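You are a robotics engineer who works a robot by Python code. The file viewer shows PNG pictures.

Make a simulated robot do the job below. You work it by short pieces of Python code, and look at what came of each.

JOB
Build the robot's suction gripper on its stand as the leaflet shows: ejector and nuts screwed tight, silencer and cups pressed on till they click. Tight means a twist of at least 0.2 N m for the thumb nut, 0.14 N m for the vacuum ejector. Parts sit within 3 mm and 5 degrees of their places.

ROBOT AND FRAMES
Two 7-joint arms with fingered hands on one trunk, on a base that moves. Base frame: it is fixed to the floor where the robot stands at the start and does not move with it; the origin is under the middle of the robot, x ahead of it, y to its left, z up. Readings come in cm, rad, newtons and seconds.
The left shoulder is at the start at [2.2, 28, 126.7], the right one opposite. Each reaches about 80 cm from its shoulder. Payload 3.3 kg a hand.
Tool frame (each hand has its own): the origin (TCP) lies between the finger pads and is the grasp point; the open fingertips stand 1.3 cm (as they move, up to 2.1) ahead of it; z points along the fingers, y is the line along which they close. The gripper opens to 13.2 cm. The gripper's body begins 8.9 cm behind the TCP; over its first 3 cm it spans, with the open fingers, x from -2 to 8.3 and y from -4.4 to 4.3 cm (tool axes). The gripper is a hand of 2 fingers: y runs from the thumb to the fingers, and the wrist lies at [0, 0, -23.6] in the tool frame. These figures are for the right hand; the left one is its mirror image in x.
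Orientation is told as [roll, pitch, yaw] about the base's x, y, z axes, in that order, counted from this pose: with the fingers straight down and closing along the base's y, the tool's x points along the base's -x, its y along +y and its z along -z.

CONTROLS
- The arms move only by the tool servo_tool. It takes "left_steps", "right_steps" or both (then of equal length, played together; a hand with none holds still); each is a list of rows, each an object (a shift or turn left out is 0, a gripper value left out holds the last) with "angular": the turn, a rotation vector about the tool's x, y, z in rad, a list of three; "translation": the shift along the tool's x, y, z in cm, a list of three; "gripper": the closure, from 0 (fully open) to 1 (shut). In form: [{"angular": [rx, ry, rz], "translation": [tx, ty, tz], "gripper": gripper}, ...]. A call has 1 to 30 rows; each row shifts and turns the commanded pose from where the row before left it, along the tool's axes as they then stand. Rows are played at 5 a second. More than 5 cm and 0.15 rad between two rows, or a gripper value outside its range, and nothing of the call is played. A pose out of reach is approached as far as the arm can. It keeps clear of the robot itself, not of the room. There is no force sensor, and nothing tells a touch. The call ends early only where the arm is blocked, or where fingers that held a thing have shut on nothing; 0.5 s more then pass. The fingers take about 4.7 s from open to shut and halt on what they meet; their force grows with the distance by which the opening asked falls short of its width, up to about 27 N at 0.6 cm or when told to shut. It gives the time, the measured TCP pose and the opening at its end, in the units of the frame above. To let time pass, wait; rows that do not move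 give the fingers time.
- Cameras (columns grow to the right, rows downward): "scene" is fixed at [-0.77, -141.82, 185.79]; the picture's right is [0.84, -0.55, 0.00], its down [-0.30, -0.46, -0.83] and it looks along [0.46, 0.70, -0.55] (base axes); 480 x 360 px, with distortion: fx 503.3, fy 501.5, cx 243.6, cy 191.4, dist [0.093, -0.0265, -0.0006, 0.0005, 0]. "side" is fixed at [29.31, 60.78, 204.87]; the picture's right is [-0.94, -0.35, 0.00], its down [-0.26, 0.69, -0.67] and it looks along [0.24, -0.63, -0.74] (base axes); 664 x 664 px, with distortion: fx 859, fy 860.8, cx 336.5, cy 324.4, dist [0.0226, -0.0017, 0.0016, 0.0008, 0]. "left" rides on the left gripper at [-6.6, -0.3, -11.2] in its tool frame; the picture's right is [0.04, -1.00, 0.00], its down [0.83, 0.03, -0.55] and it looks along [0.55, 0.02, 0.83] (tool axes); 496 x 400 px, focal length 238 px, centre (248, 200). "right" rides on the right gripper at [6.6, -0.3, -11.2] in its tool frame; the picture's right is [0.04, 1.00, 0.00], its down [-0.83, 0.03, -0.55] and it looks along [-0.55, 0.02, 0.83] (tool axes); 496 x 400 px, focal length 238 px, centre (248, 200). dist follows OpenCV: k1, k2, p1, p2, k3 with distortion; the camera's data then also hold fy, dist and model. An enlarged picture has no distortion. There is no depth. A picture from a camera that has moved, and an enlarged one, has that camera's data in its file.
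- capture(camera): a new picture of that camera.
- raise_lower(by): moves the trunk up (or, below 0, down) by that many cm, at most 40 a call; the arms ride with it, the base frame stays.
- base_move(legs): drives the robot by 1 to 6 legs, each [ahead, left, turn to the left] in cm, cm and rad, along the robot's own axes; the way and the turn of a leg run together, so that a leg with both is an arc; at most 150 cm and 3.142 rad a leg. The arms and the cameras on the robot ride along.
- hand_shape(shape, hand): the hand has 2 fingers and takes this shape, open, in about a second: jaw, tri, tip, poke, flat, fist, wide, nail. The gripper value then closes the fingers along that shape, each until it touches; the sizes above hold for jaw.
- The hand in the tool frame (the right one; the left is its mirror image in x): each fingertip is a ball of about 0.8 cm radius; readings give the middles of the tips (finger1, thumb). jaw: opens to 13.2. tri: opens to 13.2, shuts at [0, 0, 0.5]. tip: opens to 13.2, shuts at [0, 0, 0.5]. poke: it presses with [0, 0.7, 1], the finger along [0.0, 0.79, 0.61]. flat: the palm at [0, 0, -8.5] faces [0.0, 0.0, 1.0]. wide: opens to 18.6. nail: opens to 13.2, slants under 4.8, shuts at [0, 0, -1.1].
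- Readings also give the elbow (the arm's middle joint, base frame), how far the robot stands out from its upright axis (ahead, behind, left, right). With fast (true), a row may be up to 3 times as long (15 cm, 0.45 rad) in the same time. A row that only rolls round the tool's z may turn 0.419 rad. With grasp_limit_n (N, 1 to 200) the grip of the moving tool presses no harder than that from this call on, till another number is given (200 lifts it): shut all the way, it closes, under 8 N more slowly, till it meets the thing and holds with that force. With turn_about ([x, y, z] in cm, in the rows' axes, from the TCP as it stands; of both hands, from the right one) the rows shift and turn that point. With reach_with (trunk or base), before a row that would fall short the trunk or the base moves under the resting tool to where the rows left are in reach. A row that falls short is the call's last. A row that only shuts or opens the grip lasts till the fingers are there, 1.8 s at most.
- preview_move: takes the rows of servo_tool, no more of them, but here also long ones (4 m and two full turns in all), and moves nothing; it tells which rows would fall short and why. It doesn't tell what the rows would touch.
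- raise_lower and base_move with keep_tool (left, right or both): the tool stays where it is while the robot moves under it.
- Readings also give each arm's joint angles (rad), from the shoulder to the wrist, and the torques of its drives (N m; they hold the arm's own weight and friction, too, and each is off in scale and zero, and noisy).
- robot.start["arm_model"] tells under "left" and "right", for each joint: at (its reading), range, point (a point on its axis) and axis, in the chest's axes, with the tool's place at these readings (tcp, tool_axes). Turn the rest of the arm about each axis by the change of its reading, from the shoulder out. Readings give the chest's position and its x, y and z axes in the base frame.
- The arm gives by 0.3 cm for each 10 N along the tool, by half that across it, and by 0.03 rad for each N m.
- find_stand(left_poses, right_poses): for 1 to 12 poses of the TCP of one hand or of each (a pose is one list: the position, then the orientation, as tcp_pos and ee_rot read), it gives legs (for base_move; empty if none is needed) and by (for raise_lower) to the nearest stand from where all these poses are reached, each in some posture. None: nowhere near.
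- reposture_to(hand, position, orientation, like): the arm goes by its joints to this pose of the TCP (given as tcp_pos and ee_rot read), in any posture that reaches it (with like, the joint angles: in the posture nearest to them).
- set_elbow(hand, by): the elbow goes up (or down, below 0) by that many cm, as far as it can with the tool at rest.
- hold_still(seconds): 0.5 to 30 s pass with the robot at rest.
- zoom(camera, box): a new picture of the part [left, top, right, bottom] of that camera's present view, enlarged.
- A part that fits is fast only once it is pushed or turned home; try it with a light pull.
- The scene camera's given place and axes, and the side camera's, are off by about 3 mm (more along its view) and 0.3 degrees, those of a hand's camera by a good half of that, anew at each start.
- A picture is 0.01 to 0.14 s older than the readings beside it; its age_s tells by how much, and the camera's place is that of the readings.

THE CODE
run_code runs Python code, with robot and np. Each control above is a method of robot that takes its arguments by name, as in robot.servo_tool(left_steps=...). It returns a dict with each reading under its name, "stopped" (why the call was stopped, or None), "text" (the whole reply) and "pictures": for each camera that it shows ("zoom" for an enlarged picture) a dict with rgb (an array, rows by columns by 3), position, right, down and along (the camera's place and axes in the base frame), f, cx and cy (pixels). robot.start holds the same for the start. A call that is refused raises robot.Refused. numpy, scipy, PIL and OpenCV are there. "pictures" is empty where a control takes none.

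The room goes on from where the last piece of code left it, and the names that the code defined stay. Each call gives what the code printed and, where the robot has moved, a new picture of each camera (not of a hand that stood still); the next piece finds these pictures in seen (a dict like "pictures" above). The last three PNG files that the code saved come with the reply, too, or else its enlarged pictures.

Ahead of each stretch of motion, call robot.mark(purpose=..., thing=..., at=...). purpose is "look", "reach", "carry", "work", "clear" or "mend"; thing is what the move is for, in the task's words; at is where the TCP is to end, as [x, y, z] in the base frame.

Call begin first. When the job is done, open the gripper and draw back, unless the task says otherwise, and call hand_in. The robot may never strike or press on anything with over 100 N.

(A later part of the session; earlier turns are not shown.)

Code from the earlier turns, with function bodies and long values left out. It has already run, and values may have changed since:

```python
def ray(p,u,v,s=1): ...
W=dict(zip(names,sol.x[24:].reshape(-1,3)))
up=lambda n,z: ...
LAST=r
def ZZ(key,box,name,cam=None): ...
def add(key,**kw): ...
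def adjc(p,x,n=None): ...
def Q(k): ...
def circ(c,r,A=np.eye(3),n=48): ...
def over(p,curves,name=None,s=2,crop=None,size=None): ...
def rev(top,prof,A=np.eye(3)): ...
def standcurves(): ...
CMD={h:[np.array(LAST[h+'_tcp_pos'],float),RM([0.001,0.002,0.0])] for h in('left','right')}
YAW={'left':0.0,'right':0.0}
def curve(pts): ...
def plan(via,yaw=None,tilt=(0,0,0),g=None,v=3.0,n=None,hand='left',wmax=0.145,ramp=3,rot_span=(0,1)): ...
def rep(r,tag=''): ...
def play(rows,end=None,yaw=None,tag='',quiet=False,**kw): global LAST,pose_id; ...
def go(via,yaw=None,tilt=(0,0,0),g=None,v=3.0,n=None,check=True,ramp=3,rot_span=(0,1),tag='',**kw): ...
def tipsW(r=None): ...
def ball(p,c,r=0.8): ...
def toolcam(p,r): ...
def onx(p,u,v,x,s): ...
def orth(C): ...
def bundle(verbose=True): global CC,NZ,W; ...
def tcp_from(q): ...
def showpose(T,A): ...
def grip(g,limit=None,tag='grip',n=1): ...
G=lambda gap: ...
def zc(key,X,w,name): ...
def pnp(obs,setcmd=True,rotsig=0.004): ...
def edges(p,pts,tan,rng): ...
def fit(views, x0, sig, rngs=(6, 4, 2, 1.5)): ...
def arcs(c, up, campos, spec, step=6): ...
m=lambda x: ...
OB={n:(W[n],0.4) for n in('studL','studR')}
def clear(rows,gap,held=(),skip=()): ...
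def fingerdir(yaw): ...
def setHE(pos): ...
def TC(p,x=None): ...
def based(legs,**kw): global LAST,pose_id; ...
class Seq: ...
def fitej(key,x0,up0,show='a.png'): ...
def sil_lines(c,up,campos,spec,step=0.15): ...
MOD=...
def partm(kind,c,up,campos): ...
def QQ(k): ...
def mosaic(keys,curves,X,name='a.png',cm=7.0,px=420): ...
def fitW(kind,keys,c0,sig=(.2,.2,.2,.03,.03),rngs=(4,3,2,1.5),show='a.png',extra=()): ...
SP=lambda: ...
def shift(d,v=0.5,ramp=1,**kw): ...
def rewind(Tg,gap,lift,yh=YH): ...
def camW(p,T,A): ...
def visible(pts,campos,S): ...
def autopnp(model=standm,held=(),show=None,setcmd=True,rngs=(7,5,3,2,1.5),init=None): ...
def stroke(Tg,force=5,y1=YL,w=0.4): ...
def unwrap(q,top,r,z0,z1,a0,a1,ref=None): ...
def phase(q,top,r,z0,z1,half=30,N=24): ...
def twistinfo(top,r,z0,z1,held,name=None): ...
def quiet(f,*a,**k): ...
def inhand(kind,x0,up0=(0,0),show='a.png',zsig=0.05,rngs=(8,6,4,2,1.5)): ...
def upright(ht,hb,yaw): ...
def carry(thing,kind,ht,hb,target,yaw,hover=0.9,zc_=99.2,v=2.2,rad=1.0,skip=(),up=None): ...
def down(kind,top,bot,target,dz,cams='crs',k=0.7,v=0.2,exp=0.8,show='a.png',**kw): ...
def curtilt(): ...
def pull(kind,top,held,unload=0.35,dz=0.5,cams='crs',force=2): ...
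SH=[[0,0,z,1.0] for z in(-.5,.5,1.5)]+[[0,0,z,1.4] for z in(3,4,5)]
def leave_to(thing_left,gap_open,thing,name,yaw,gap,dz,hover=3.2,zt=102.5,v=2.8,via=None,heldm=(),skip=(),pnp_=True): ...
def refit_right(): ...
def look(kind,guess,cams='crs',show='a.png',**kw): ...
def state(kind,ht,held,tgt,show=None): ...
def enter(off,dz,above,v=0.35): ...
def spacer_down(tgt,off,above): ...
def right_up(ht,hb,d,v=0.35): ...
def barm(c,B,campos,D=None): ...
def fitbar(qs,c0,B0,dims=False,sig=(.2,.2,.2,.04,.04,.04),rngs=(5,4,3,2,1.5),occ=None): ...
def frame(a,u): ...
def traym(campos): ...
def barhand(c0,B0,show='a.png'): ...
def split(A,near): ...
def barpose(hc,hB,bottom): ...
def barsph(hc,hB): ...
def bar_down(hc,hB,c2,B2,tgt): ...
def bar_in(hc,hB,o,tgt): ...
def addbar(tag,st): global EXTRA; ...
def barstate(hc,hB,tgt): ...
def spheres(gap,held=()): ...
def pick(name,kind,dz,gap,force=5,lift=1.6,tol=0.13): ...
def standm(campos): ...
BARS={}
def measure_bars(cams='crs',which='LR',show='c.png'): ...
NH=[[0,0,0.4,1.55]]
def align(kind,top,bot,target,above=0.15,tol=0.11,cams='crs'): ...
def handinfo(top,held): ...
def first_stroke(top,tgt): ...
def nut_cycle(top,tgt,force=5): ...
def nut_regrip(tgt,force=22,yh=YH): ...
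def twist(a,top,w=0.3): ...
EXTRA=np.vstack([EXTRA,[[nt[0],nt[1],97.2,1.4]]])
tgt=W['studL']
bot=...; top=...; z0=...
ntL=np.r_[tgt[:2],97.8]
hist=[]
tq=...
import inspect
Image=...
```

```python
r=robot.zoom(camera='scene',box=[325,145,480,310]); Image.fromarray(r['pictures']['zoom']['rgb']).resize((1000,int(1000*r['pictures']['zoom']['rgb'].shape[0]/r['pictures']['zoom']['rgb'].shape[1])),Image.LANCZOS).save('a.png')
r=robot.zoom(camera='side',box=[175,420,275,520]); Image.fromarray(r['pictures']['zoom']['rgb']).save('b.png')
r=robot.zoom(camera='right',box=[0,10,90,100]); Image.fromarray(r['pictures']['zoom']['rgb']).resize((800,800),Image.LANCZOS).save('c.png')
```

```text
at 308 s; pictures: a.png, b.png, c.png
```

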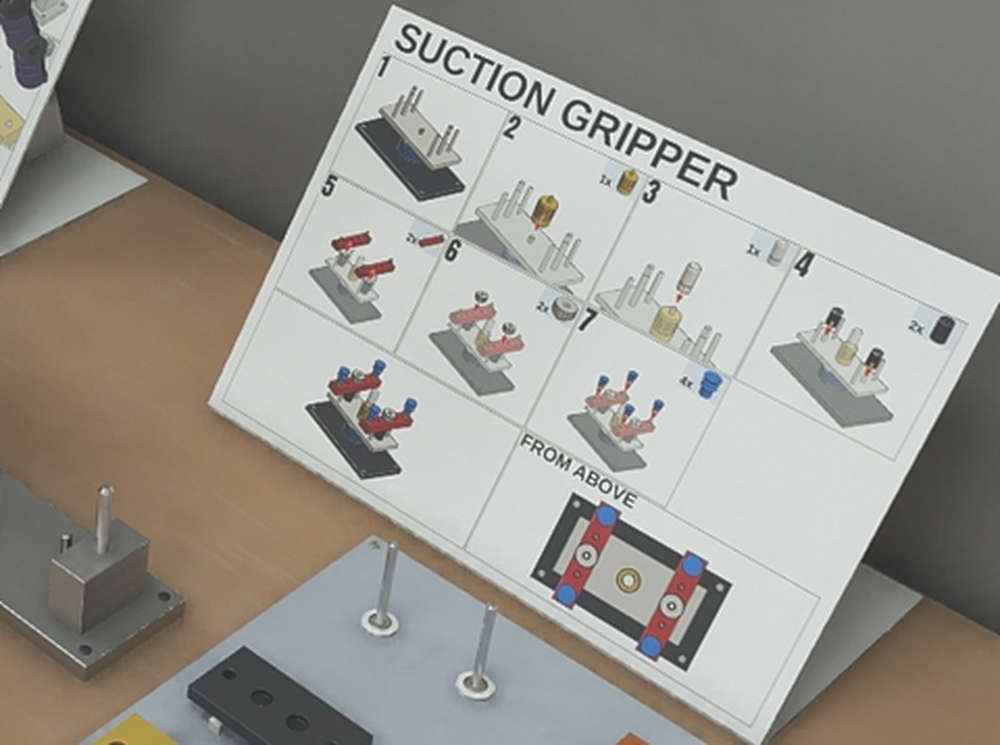

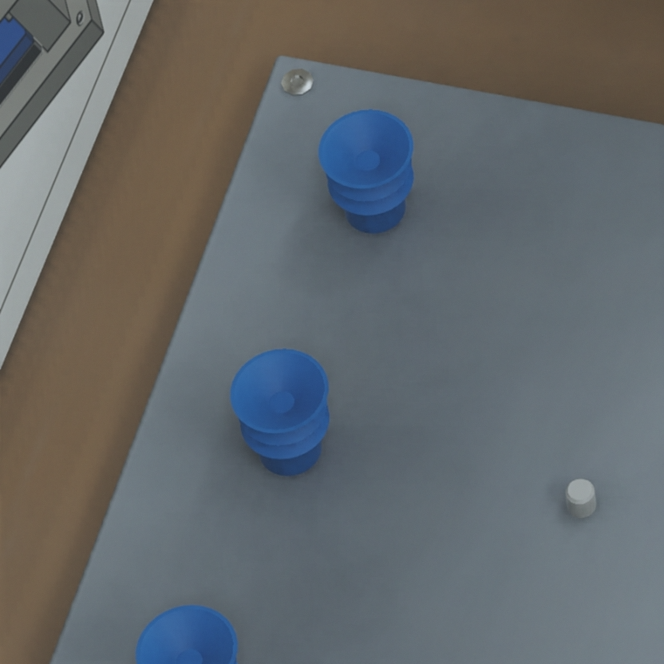

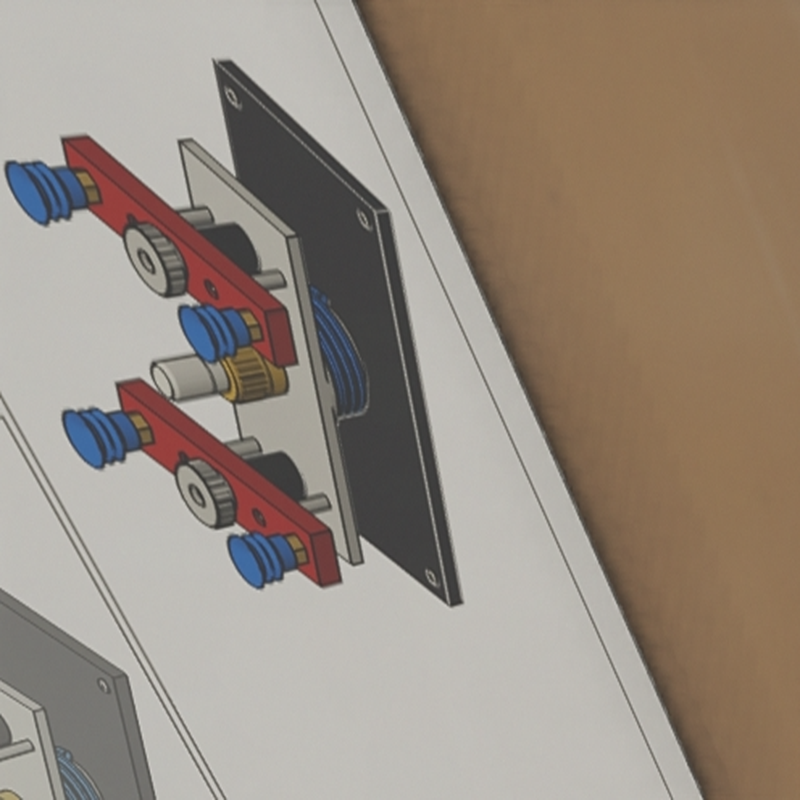

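```python
import types, cv2
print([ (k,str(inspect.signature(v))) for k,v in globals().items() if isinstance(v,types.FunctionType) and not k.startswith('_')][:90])
sp=robot.capture(camera='side')['pictures']['side']
def rayS(u,v):
    K=np.array([[859,0,336.5],[0,860.8,324.4],[0,0,1]]); x=cv2.undistortPoints(np.array([[[u,v]]],float),K,np.array([0.0226,-0.0017,0.0016,0.0008,0]))[0,0]
    d=np.array(sp['right'])*x[0]+np.array(sp['down'])*x[1]+np.array(sp['along']); return np.array(sp['position']),d
def onz(u,v,z):
    o,d=rayS(u,v); return o+d*(z-o[2])/d[2]
bl,br=onz(146,543,86.7),onz(231,343,86.7); print(bl,br,np.linalg.norm(bl-br))
for z in (105,108,110,112,114):
    tl,tr=onz(7,426,z),onz(128,220,z); print(z,tl,tr,np.linalg.norm(tl-tr),(tl-bl)@(br-bl)/np.linalg.norm(bl-br))
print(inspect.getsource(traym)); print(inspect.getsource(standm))
```

```text
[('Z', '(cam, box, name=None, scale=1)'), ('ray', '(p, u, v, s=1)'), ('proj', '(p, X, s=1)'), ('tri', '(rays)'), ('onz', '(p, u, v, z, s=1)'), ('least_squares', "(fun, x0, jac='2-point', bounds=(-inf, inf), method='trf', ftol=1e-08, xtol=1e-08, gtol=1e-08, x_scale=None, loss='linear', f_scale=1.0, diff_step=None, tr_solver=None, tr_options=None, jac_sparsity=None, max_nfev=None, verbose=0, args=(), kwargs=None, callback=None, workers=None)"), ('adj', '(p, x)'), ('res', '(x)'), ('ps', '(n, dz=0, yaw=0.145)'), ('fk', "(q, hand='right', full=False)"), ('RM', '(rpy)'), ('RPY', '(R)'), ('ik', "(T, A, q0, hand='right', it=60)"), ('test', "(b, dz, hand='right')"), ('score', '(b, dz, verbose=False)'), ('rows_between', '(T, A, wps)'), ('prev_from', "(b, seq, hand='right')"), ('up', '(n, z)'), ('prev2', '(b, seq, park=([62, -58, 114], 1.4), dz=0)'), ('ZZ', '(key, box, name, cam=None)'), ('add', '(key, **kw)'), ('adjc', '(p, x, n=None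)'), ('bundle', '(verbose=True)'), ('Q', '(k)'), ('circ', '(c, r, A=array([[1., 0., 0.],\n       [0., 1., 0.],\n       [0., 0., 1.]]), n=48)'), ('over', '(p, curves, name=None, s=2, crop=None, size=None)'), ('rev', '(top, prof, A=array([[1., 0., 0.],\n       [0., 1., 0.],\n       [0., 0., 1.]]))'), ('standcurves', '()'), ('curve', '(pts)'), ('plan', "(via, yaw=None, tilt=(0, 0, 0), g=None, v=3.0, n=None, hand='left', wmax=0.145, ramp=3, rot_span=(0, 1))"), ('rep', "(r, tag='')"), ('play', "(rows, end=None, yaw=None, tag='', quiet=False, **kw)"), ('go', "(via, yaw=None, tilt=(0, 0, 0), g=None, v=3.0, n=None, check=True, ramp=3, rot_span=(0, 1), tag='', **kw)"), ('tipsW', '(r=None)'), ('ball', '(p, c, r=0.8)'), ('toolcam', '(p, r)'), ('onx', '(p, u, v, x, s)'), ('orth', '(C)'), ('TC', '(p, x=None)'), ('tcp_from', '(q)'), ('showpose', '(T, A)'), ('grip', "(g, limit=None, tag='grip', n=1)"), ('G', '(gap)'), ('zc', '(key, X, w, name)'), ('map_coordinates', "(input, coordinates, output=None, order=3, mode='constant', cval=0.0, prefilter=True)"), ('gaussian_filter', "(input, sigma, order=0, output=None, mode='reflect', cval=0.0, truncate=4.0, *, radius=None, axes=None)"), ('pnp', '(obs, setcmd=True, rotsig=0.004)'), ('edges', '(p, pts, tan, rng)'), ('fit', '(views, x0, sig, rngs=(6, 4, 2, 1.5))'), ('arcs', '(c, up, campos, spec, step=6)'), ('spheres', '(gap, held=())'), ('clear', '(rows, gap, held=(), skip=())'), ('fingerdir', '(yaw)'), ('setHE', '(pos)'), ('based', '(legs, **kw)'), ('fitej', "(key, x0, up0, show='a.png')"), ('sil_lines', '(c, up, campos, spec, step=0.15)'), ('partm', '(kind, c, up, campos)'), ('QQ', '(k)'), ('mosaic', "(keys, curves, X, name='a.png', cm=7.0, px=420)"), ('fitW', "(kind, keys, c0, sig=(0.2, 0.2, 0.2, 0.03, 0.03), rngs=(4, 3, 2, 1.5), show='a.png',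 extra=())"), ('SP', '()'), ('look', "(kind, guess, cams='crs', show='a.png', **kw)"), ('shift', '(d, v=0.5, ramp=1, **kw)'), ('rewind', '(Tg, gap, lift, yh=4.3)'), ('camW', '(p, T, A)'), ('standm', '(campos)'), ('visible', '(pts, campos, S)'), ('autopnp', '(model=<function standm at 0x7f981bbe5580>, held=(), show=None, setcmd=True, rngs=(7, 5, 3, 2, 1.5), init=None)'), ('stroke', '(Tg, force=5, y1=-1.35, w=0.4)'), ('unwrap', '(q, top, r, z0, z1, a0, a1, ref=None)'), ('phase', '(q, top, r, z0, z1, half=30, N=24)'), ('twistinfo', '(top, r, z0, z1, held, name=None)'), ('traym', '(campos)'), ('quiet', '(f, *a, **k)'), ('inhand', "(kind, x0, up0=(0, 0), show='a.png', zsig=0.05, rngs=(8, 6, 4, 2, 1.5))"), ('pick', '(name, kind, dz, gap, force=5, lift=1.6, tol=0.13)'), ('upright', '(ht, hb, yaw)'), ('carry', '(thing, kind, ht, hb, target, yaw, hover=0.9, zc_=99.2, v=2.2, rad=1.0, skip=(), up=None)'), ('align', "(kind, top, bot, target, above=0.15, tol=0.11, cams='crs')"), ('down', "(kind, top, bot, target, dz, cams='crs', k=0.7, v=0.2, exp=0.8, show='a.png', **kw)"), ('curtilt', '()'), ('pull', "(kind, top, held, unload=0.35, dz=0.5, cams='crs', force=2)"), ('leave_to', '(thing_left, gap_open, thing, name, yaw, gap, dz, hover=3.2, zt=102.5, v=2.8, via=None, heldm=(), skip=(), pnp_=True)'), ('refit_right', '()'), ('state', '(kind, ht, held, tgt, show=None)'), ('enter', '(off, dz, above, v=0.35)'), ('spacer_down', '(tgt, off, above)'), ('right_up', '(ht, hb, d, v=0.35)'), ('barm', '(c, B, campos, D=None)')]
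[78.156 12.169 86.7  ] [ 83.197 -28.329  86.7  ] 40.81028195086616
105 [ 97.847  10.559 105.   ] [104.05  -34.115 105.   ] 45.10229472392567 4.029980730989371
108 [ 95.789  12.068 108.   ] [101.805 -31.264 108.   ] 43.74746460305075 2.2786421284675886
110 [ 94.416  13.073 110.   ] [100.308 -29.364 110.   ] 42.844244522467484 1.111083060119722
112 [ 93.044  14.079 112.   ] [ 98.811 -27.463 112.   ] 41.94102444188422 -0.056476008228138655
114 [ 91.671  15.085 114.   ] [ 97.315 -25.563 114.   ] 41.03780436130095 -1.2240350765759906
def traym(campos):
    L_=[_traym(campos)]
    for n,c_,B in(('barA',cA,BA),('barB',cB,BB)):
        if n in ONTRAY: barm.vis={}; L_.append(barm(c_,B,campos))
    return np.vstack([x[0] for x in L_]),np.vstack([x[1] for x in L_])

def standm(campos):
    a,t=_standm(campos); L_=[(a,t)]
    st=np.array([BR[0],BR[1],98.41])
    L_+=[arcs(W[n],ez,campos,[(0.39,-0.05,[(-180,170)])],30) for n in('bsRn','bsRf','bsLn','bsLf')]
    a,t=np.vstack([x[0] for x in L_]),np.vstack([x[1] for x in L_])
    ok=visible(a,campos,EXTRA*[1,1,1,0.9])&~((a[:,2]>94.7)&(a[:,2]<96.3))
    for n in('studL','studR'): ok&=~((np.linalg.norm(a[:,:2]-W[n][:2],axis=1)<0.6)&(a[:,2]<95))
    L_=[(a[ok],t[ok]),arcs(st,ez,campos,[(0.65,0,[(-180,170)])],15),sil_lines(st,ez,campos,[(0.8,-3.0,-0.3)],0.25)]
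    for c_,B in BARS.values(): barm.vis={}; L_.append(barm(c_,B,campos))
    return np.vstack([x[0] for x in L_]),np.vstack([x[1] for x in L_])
at 308 s; pictures: none, as the robot has not moved
```

```python
def onz(p,u,v,z,s=1):
    o,d=ray(p,u,v,s); return o+d*(z-o[2])/d[2]
OB['nutL']=(ntL.copy(),1.38); EXTRA=np.vstack([EXTRA,[[ntL[0],ntL[1],97.2,1.4]]])
T=CMD['left'][0]; robot.mark(purpose="clear",thing="thumb nut",at=[float(T[0]),float(T[1]),101.5])
Seq().grip(G(3.7)).run('open',check=False)
T,A=quiet(autopnp,held=NH); print(T,curtilt())
p=W['cup1']; DZ=-0.63
robot.mark(purpose="reach",thing="suction cup",at=[float(a) for a in p+[0,0,DZ]])
s=Seq().go([T+[0,0,2],[T[0]+0.3,T[1]+0.5,101.7],[p[0]-0.8,p[1]-1,99.5],p+[0,0,3.2]],1.05,v=2.6,rot_span=(0.2,1))
assert clear(s.rows,3.7)>0.12
r=s.run('reach')
T,A=quiet(autopnp,traym,show='a.png'); print('cup in tool',A.T@(p-T))
measure_bars('crs','LR','c.png')
for tag in 'LR':
    c_,B=BARS[tag]
    for e,sg in(('n',-1),('f',1)): print('nip'+tag+e,c_+B@[sg*5.1,0,1.7]-W['nip'+tag+e])
```

```text
open t 309.2 tcp [ 61.95 -21.44  97.6 ] d [-0.051  0.277 -0.093] drot [-12.  -2.  -1.] yaw -0.90 gap 3.81 tq [13.36, 0.47, 4.24, -2.81, 0.14, -0.07, -0.14] 
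[ 62.082 -21.561  97.809] [-0.02  -0.001  0.007]
17 rows; clearance [('nutL', (0.28, 0)), ('barL2', (0.51, 0)), ('barL-2', (0.54, 0)), ('barL3', (0.54, 0))]
reach t 313.1 tcp [72.86 -7.42 92.74] d [ 0.103  0.008 -0.079] drot [ 6.  2. -5.] yaw 1.05 gap 3.77 tq [15.46, -0.07, 4.04, -2.2, 0.1, -0.17, -0.14] 
cup in tool [0.049 0.1   3.297]
bar L top centre - stud [-0.053 -0.01  -0.005] rot deg [ 0.192  0.1   -0.7  ]
bar R top centre - stud [ 0.022 -0.02   0.029] rot deg [ 0.222  0.077 -1.37 ]
nipLn [-0.058  0.046  0.011]
nipLf [-0.041 -0.077 -0.002]
nipRn [0.008 0.094 0.044]
nipRf [ 0.04  -0.148  0.035]
at 313 s; pictures: scene, left, side, a.png, c.png
```

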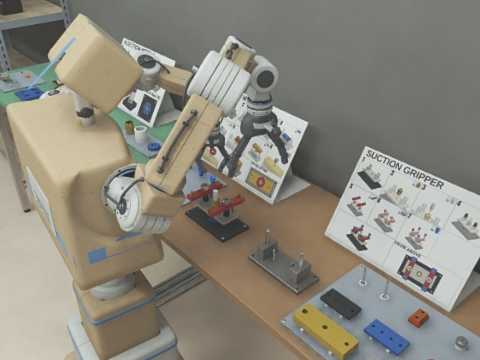

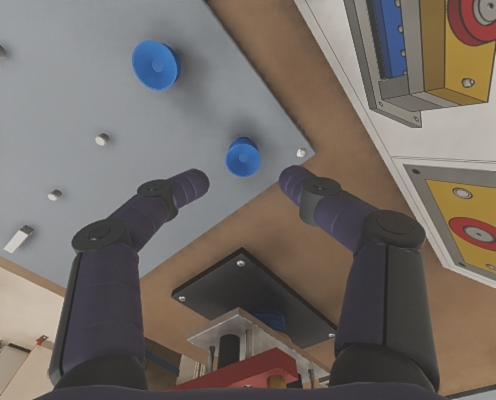

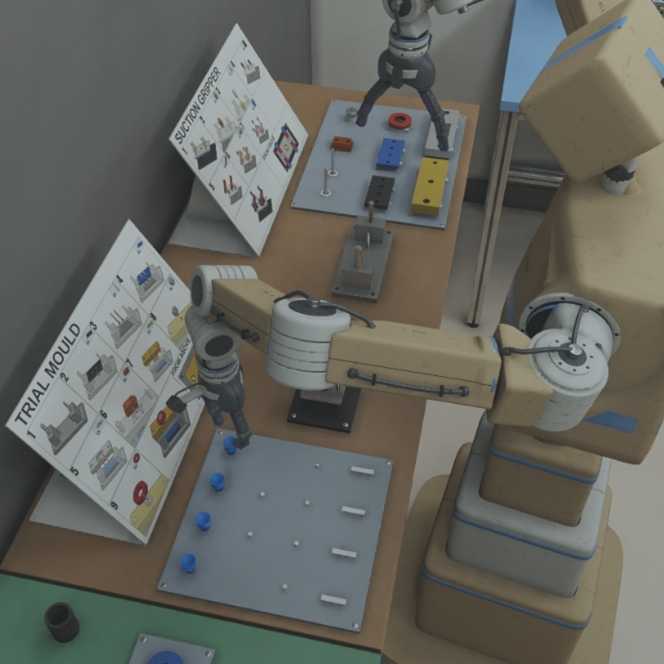

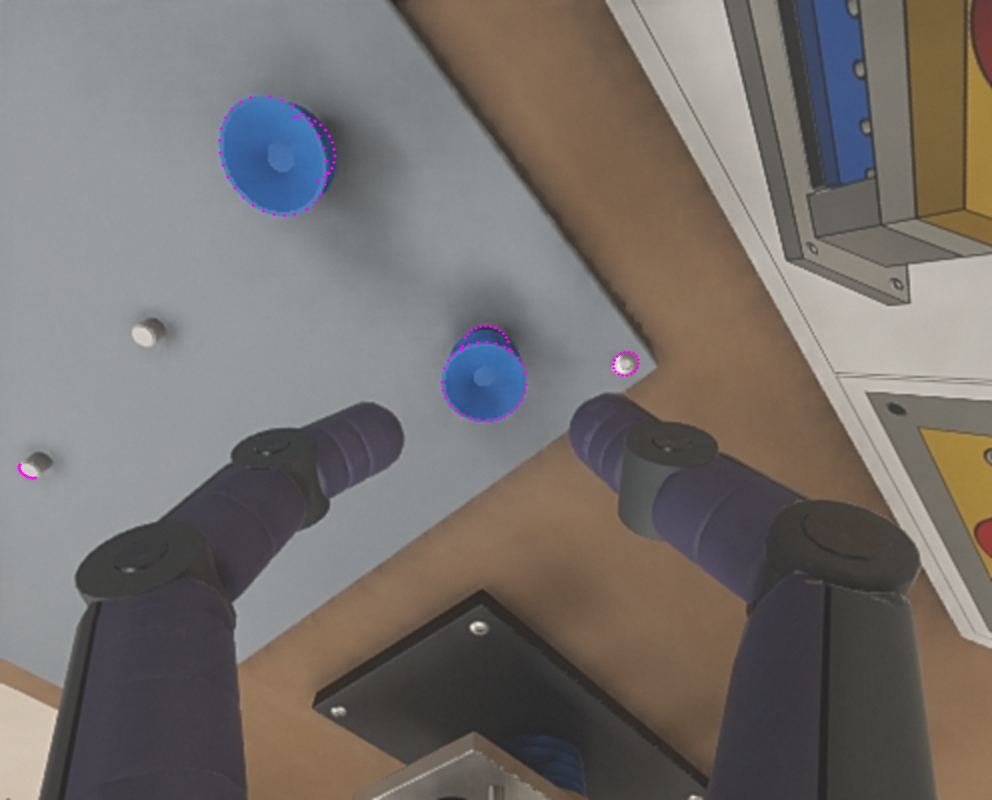

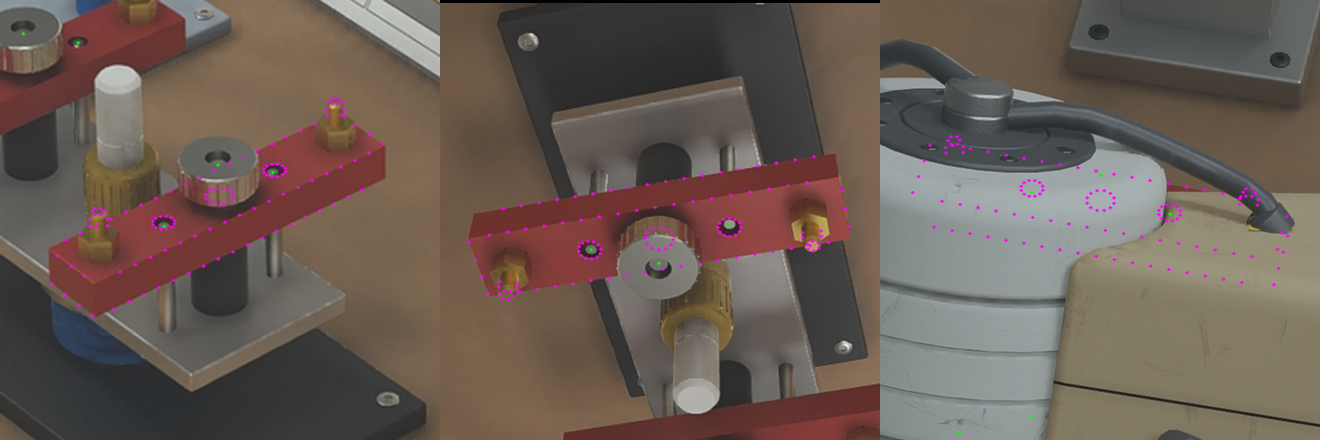

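```python
measure_bars('cr','RL','c.png')
NP={}
for tag in 'LR':
    c_,B=BARS[tag]
    for e,sg in(('n',-1),('f',1)): NP[tag+e]=c_+B@[sg*5.1,0,1.7]; print('nip'+tag+e,NP[tag+e]-W['nip'+tag+e])
ht,hb=pick('cup1','cup',DZ,3.7,force=5,lift=1.6)
```

```text
bar R top centre - stud [ 0.027 -0.021  0.03 ] rot deg [ 0.105  0.245 -1.219]
bar L top centre - stud [-0.062 -0.044  0.024] rot deg [ 0.108  0.141 -0.638]
nipLn [-0.065  0.009  0.045]
nipLf [-0.05  -0.104  0.023]
nipRn [0.019 0.084 0.061]
nipRf [ 0.048 -0.132  0.02 ]
down t 314.5 tcp [72.79 -7.44 88.84] d [ 0.004 -0.01  -0.149] drot [ 8.  1. -8.] yaw 1.05 gap 3.77 tq [15.92, 0.18, 4.2, -2.12, 0.13, -0.16, -0.08] 
part in tool [ 0.052  0.081 -0.63 ]
grip t 315.9 tcp [72.76 -7.42 88.83] d [-0.087  0.004 -0.158] drot [ 13. -14.   0.] yaw 1.05 gap 1.69 tq [16.19, -0.52, 4.0, -2.29, -0.02, -0.09, -0.13] 
[[0.06, 1.6, 0.53], [0.06, -1.65, 0.37]]
in hand: top [ 0.012 -0.08  -0.849] tilt deg [ 0.527 -1.556] bottom [-0.012 -0.01   1.7  ]
lift t 316.9 tcp [72.72 -7.35 90.38] d [-0.127  0.074 -0.208] drot [ 13. -15.   0.] yaw 1.05 gap 1.69 tq [15.99, -0.63, 3.82, -2.51, -0.05, -0.05, -0.17] 
in hand: top [ 0.012 -0.024 -0.837] tilt deg [ 0.523 -0.754] bottom [-0.011  0.009  1.712]
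at 317 s; pictures: scene, left, side, c.png, b.png
```

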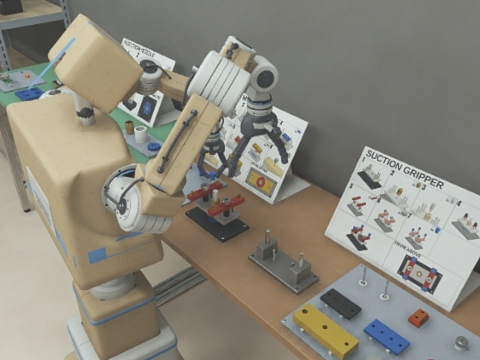

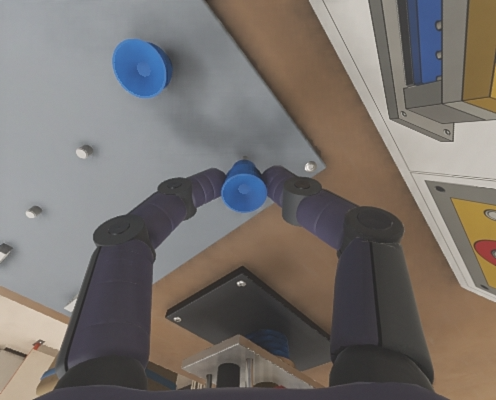

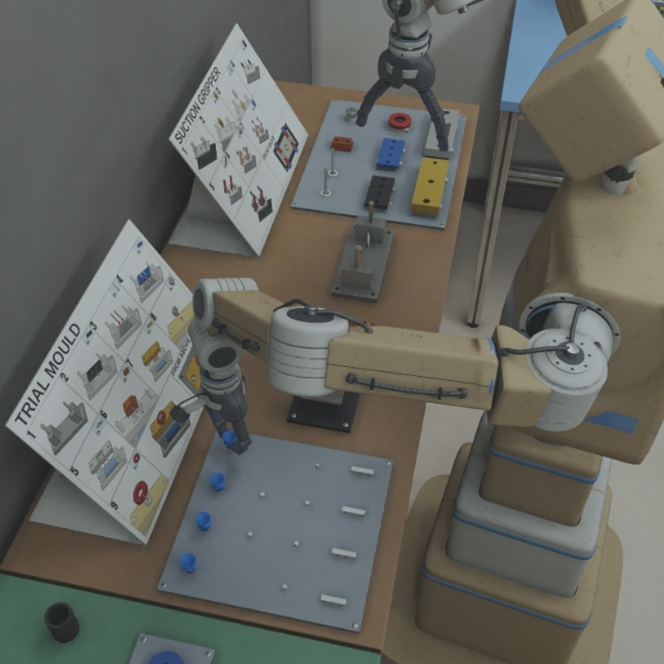

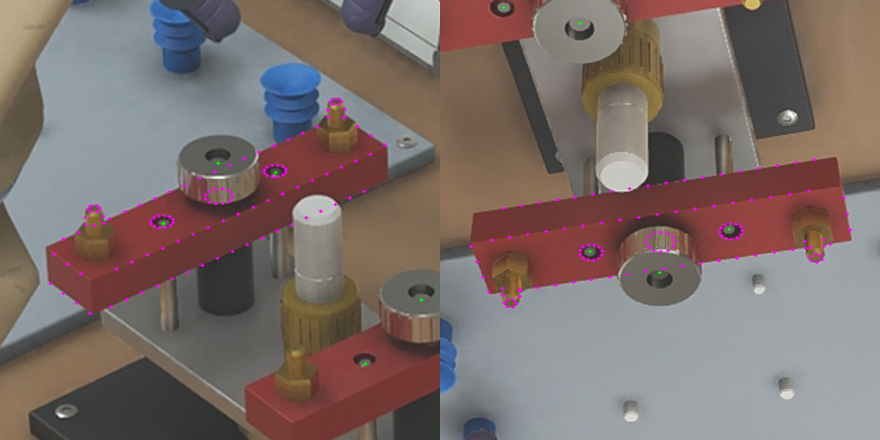

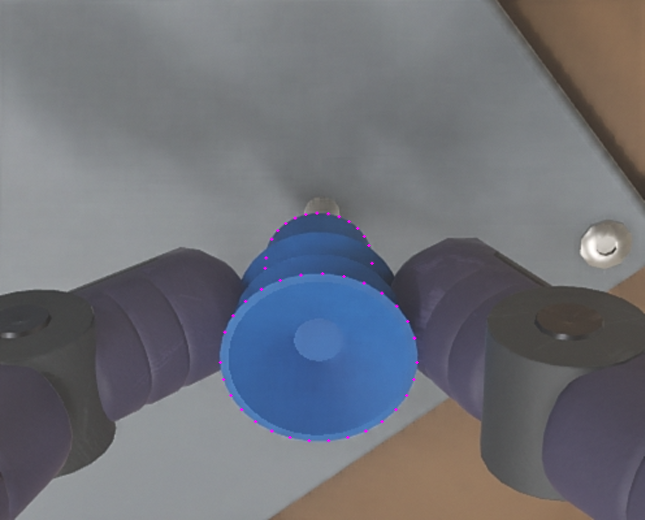

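```python
CH=[[0,0,-0.5,1.25],[0,0,0.4,1.15],[0,0,1.2,0.9]]
tgt=NP['Rf']; T=CMD['left'][0]
r=carry('suction cup','cup',ht,hb,tgt,1.05,hover=0.9,zc_=99.4,v=2.2,up=[[T[0],T[1],T[2]+3],[T[0]-0.5,T[1]-3,101.6]])
ht,hb,top,bot=state('cup',ht,CH,tgt,show='b.png')
top,bot=quiet(look,'cup',top,'crs'); print('bottom-target',bot-tgt,'tilt',np.degrees((top-bot)[:2]/2.55))
```

```text
17 rows; clearance [('nipRf', (0.47, 16)), ('hexRf', (1.37, 16)), ('barR5', (2.17, 16)), ('barR3', (2.21, 16))]
carry t 321.2 tcp [ 68.4  -31.93 100.17] d [-0.248 -0.153 -0.322] drot [ 12. -12.  -4.] yaw 1.05 gap 1.69 tq [14.58, 2.13, 3.61, -3.23, 0.07, -0.14, -0.1] 
   by hand: bottom-target [-0.092 -0.227  0.666] top-target [-0.129 -0.247] in-hand top [ 0.001 -0.024 -0.864] hand-cmd [-0.123 -0.251 -0.261]
bottom-target [-0.167 -0.317  0.515] tilt [-0.097 -0.159]
at 321 s; pictures: scene, left, side, b.png, a.png
```

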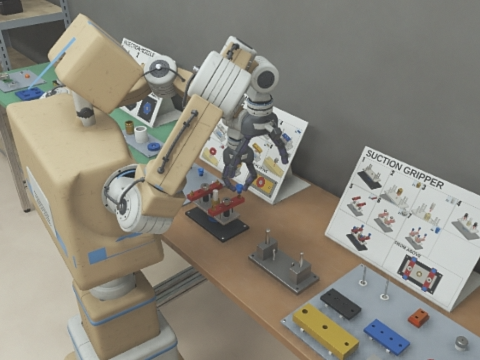

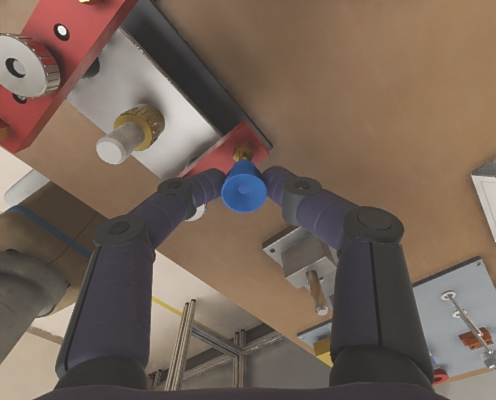

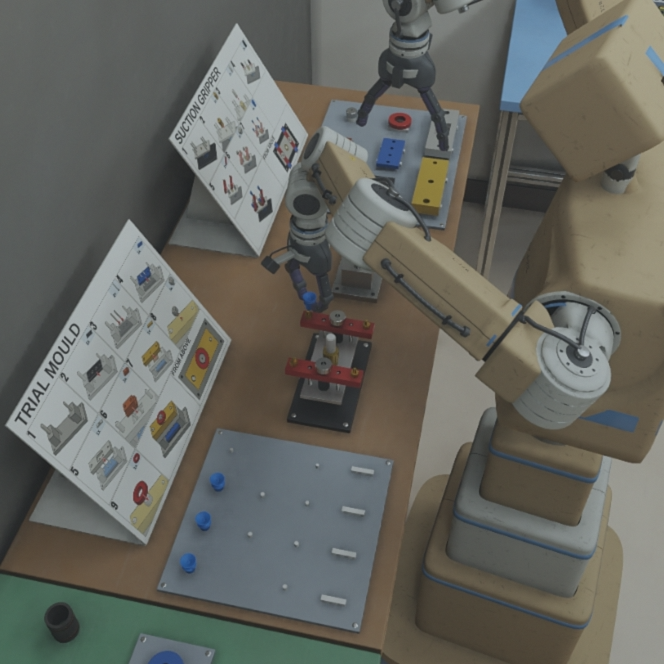

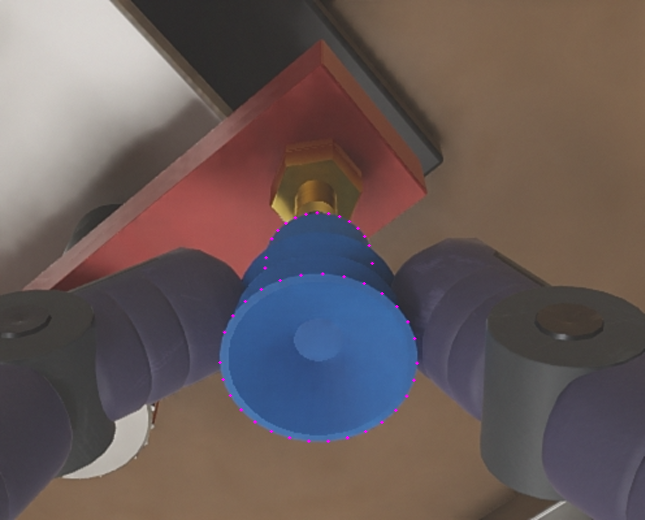

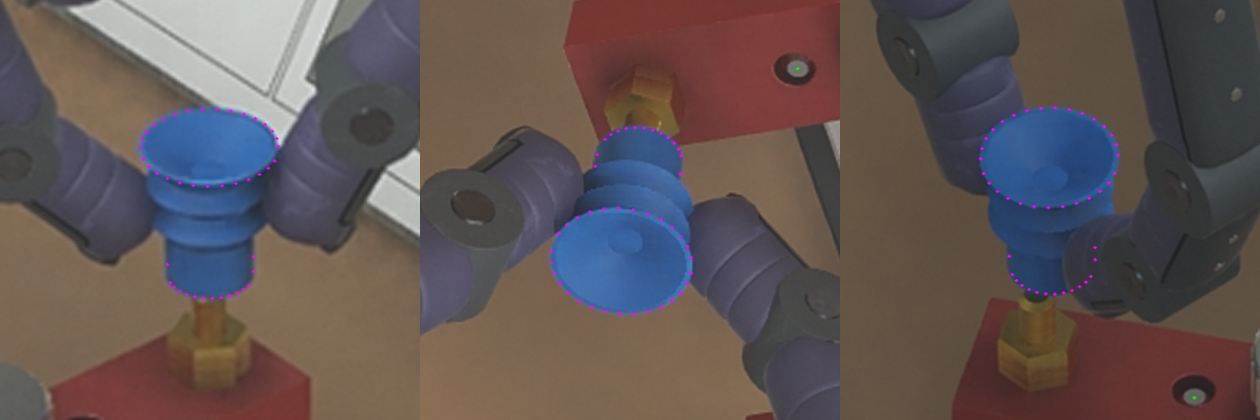

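```python
c_,B=BARS['R']
def nipcurves(t): return [circ(t,0.2,n=12),circ(t-[0,0,0.9],0.3,n=16),circ(t-[0,0,1.7],0.72,n=24)]
mosaic(look.keys+[inhand.key],lambda q:nipcurves(tgt),tgt-[0,0,0.6],'a.png',3.5,400)
```

```text
at 321 s; pictures: a.png
```

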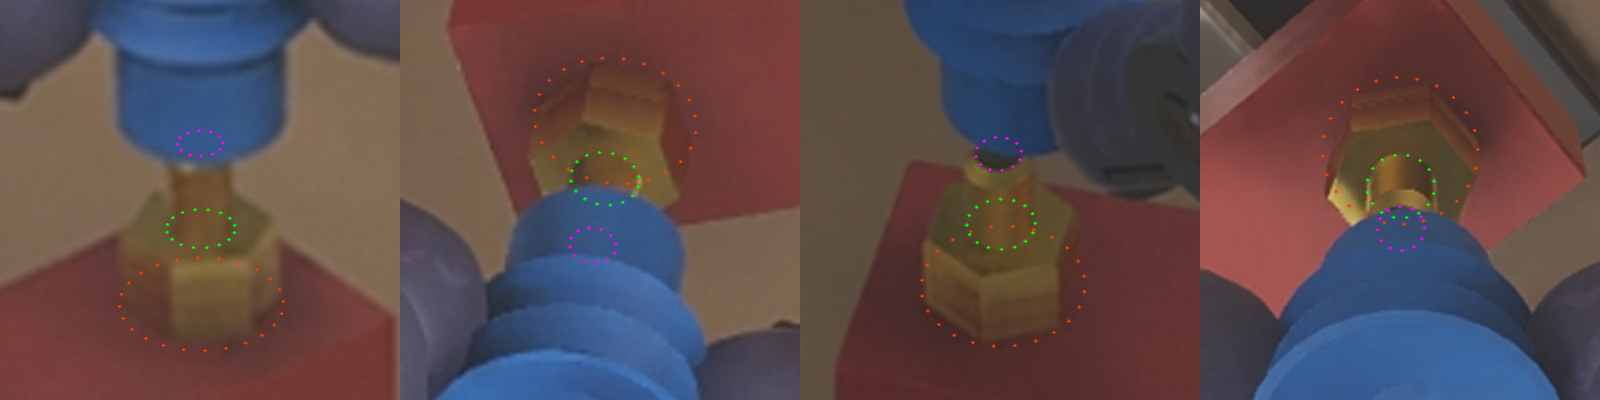

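```python
top,bot=align('cup',top,bot,tgt,above=0.2,tol=0.11,cams='crs')
top,bot=down('cup',top,bot,tgt,-(bot[2]-tgt[2])-0.45,k=0.6)
handinfo(top,CH)
```

```text
align t 321.9 tcp [ 68.42 -31.64  99.64] d [-0.345 -0.085 -0.537] drot [ 10. -15.  -1.] yaw 1.05 gap 1.69 tq [14.68, 2.14, 3.55, -2.95, 0.09, -0.15, -0.12] 
   bottom-target [-0.09   0.022  0.144] tilt [-0.199  0.209]
down t 322.9 tcp [ 68.63 -31.58  99.17] d [-0.189 -0.012 -0.413] drot [ 10. -15.  -4.] yaw 1.05 gap 1.76 tq [14.12, 1.98, 3.59, -2.55, -0.18, 0.06, -0.1] 
   bottom-target [-0.03   0.02  -0.416] tilt [-0.275  0.96 ] tips [[0.06, 1.6, 0.53], [0.06, -1.65, 0.37]]
   top in tool [ 0.068 -0.005 -0.726] hand-cmd [-0.16  -0.1   -0.295]
at 323 s; pictures: scene, left, side, a.png
```

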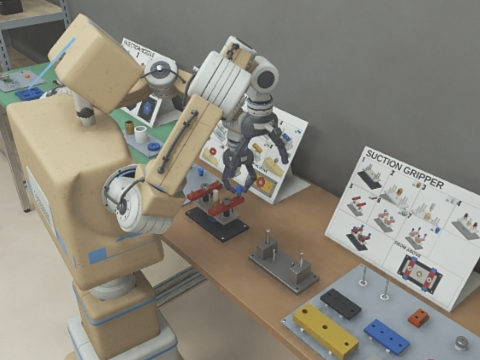

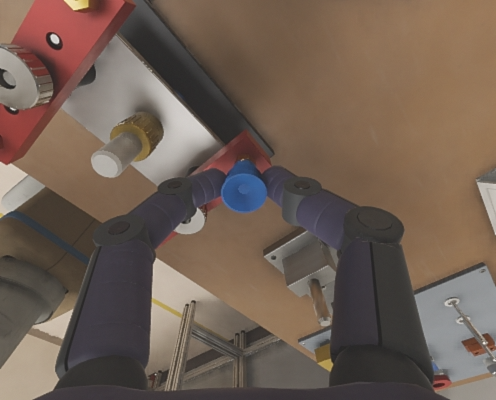

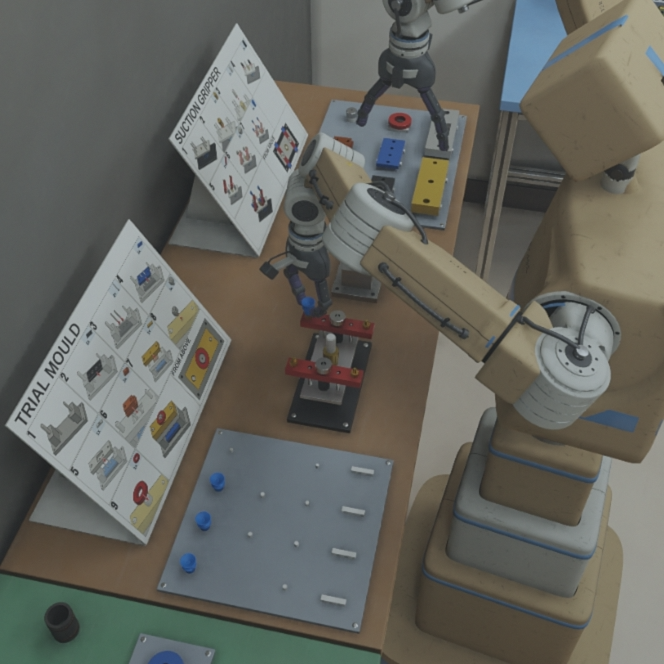

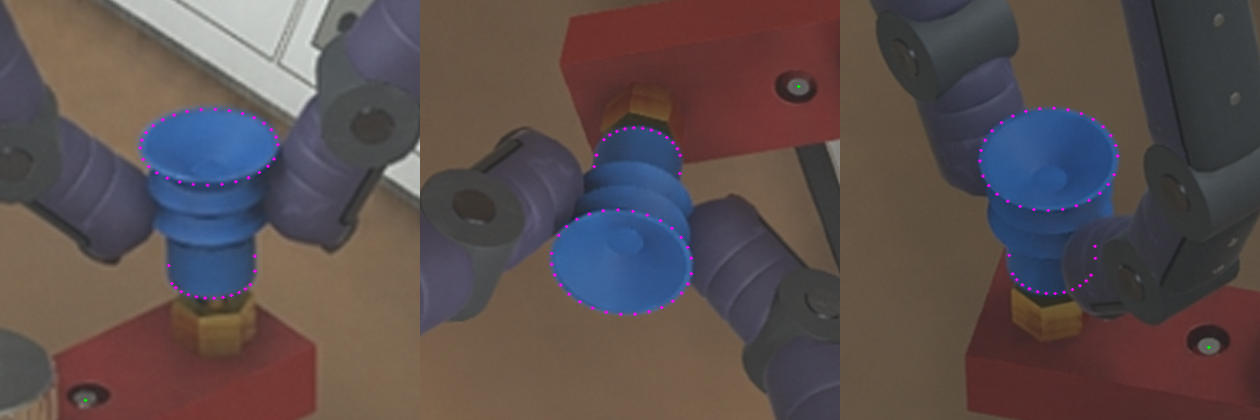

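```python
def press(top,bot,tgt,extra=0.35,force=14,cams='crs'):
    dz=-(bot[2]-tgt[2])-0.9; T=CMD['left'][0]
    robot.mark(purpose="work",thing="suction cup",at=[float(a) for a in np.array(LAST['left_tcp_pos'])+[0,0,dz]])
    s=Seq().grip(1,2); s.go([s.T+[0,0,dz-extra]],None,curtilt(),v=0.2,ramp=1)
    r=s.run('press',check=False,grasp_limit_n=force); print(r['left_fingertips'])
    top,bot=quiet(look,'cup',top+[0,0,dz*0.9],cams,rngs=(8,5,3,2,1.5)); print('   bottom-target',bot-tgt,'tilt',np.degrees((top-bot)[:2]/2.55)); handinfo(top,CH); return top,bot
print([k for k in LAST if 'tcp' in k])
top,bot=press(top,bot,tgt)
mosaic(look.keys,lambda q:[circ(tgt-[0,0,1.7],0.72,n=24)],tgt-[0,0,0.6],'b.png',3.5,400)
```

```text
['left_tcp_pos', 'right_tcp_pos']
press t 324.4 tcp [ 68.65 -31.72  98.61] d [-0.169 -0.152 -0.139] drot [ 11. -15.  -1.] yaw 1.05 gap 1.74 tq [11.39, 0.68, 2.19, -2.52, 0.28, -0.14, -0.16] 
[[0.06, 1.46, 0.52], [0.06, -1.66, 0.36]]
   bottom-target [-0.008  0.005 -0.833] tilt [ 0.184 -0.098]
   top in tool [ 0.074 -0.04  -0.842] hand-cmd [-0.142 -0.14   0.006]
at 324 s; pictures: scene, left, side, a.png, b.png
```

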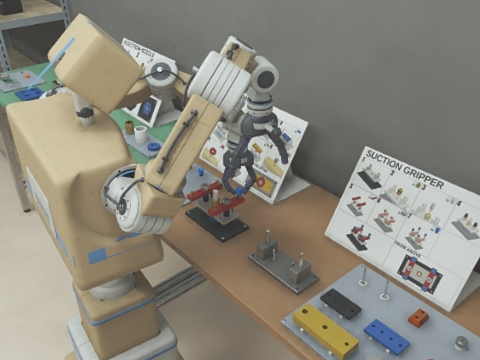

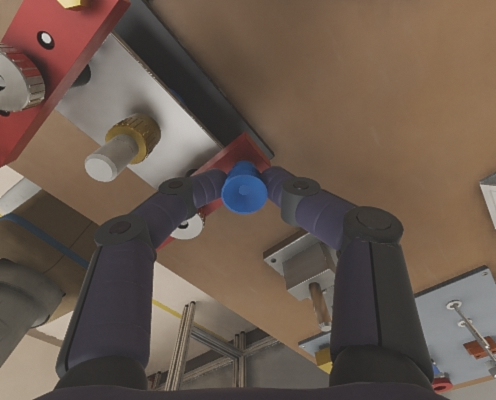

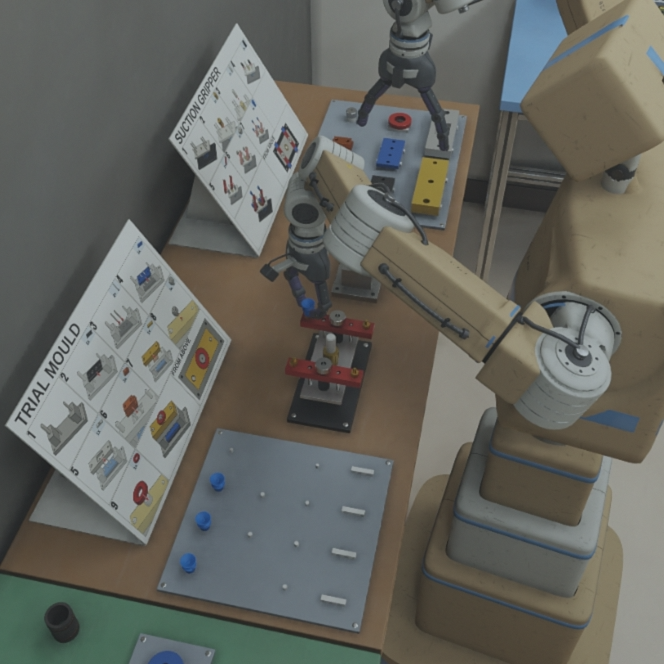

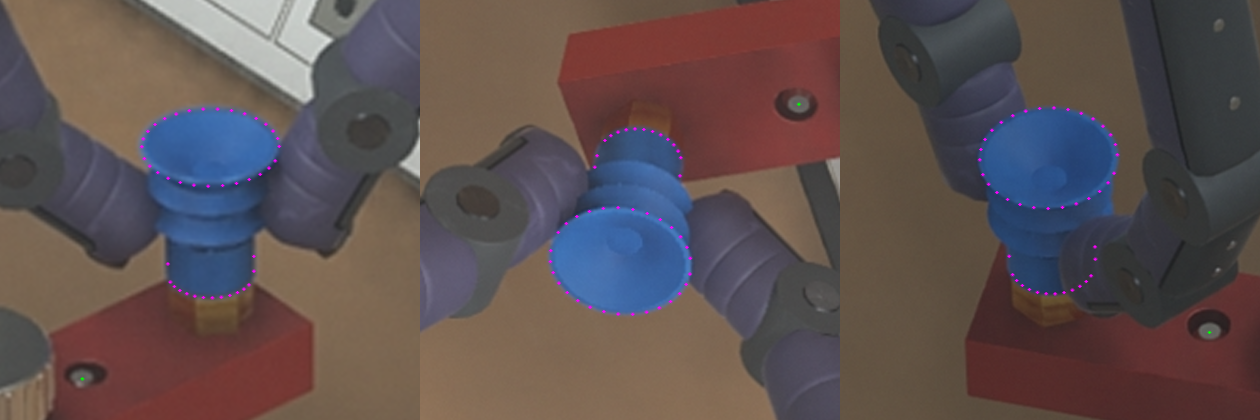

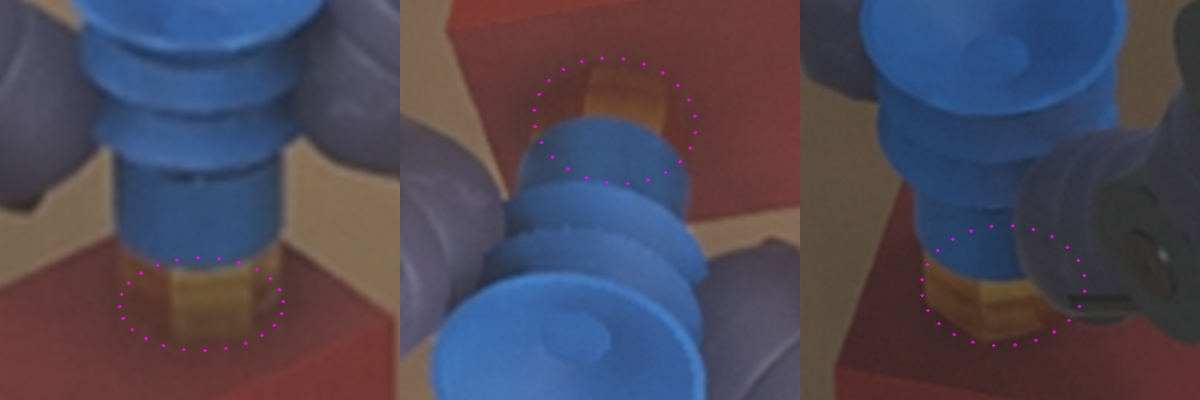

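```python
top0=top.copy()
t2,b2=pull('cup',top,CH,unload=0.35,dz=0.4,cams='crs',force=2)
print(b2-tgt)
```

```text
pull t 326.3 tcp [ 68.65 -31.65  98.94] d [-0.169 -0.082 -0.559] drot [ 12. -12.  -1.] yaw 1.05 gap 1.67 tq [16.03, 1.57, 3.35, -3.95, 0.01, -0.24, -0.14] 
[[0.07, 1.68, 0.5], [-0.01, -1.81, 0.5]]
   part rose [0.001 0.002 0.001] top in tool [ 0.102 -0.024 -0.585] hand-cmd [-0.119 -0.121 -0.485]
[-0.01   0.007 -0.832]
at 326 s; pictures: scene, side, a.png
```

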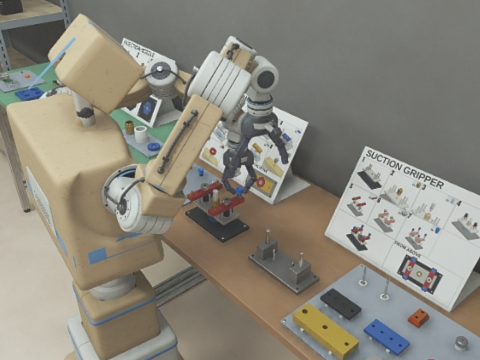

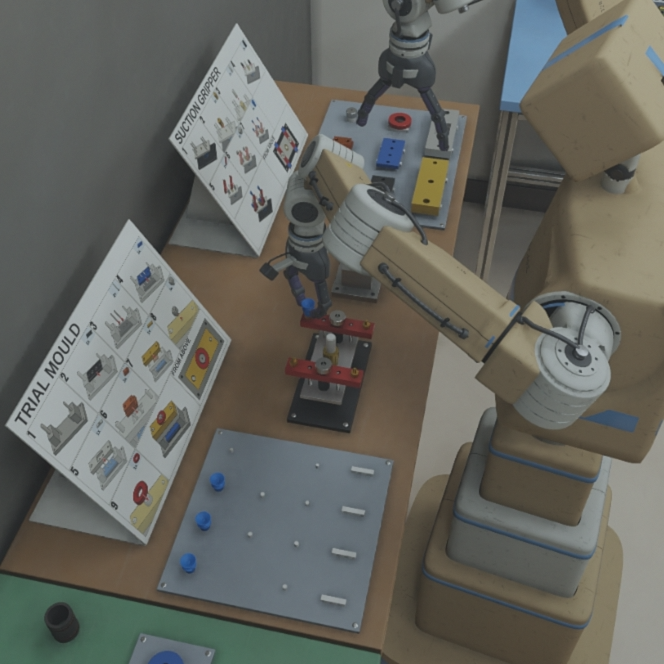

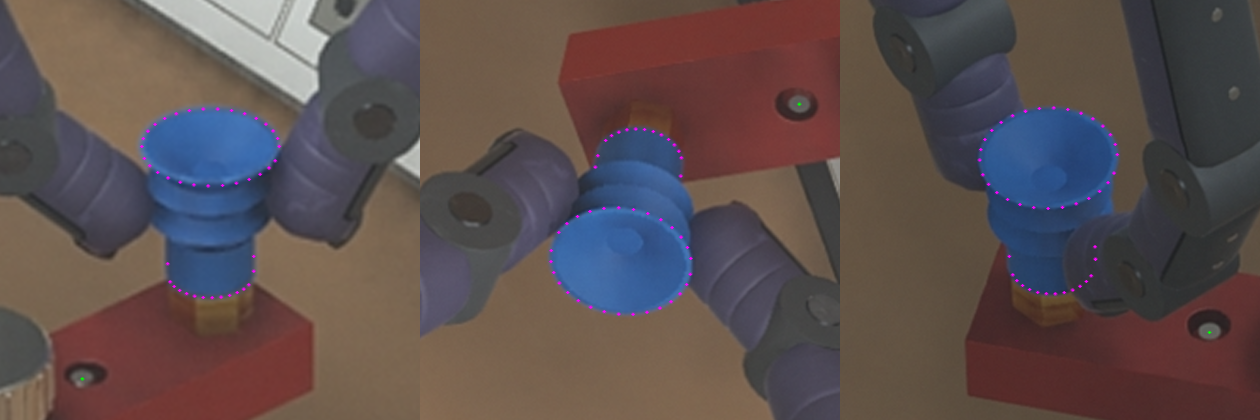

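```python
SEAT={}
def placed(tag,top):
    global EXTRA
    SEAT[tag]=top.copy(); OB['cupOn'+tag]=(top.copy(),1.15)
    EXTRA=np.vstack([EXTRA,[[top[0],top[1],top[2]-z,r_] for z,r_ in((0.3,1.25),(1.2,1.15),(2.0,0.85))]])
def next_cup(name,zt=102.8):
    T=CMD['left'][0]; robot.mark(purpose="clear",thing="suction cup",at=[float(T[0]),float(T[1]),zt])
    Seq().grip(G(3.7)).run('open',check=False)
    T,A=quiet(autopnp,held=CH); p=W[name]
    robot.mark(purpose="reach",thing="suction cup",at=[float(a) for a in p+[0,0,DZ]])
    u=p-T; u[2]=0; u/=np.linalg.norm(u)
    s=Seq().go([T+[0,0,2],np.r_[(T+u*0.8)[:2],zt+0.6],np.r_[(p-u*1.5)[:2],zt-1.0],p+[0,0,3.2]],1.05,v=2.8,rot_span=(0.2,1))
    assert clear(s.rows,3.7)>0.2
    r=s.run('reach'); T,A=quiet(autopnp,traym,setcmd=False); print('cup in tool',A.T@(p-T))
placed('Rf',t2); next_cup('cup2')
ht,hb=pick('cup2','cup',DZ,3.7,force=5,lift=1.6)
```

```text
open t 327.4 tcp [ 68.7  -31.66  98.97] d [-0.119 -0.092 -0.529] drot [ 12. -11.   0.] yaw 1.05 gap 3.47 tq [14.56, 1.62, 3.45, -3.18, 0.06, -0.11, -0.11] 
16 rows; clearance [('cupOnRf', (0.69, 0)), ('nutR', (1.59, 0)), ('nipRf', (1.62, 0)), ('hexRf', (1.75, 0))]
reach t 331.1 tcp [71.46 -0.27 92.8 ] d [-0.282  0.247 -0.019] drot [ 1. -3.  6.] yaw 1.05 gap 3.52 tq [15.02, -1.63, 4.28, -2.61, 0.05, -0.03, -0.17] 
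cup in tool [ 0.099 -0.367  3.314]
down t 333.3 tcp [71.77 -0.76 88.89] d [ 0.098 -0.318 -0.099] drot [12.  3. -2.] yaw 1.05 gap 3.52 tq [15.87, -0.99, 4.01, -2.57, -0.06, -0.06, -0.14] 
part in tool [-0.141  0.159 -0.585]
grip t 334.6 tcp [71.68 -0.59 88.82] d [-0.093  0.027 -0.191] drot [ 9. -3. -2.] yaw 1.05 gap 1.74 tq [15.73, -0.67, 4.07, -2.25, 0.07, -0.11, -0.14] 
[[-0.08, 1.64, 0.51], [0.04, -1.74, 0.35]]
in hand: top [-0.174  0.018 -0.726] tilt deg [-0.231  0.714] bottom [-0.164 -0.014  1.823]
lift t 335.7 tcp [71.7  -0.65 90.42] d [-0.073 -0.033 -0.191] drot [ 9. -3. -2.] yaw 1.05 gap 1.62 tq [15.96, -1.39, 3.95, -2.53, -0.09, -0.04, -0.17] 
in hand: top [-0.177  0.028 -0.722] tilt deg [-0.078  0.195] bottom [-0.174  0.02   1.828]
at 336 s; pictures: scene, left, side, b.png
```

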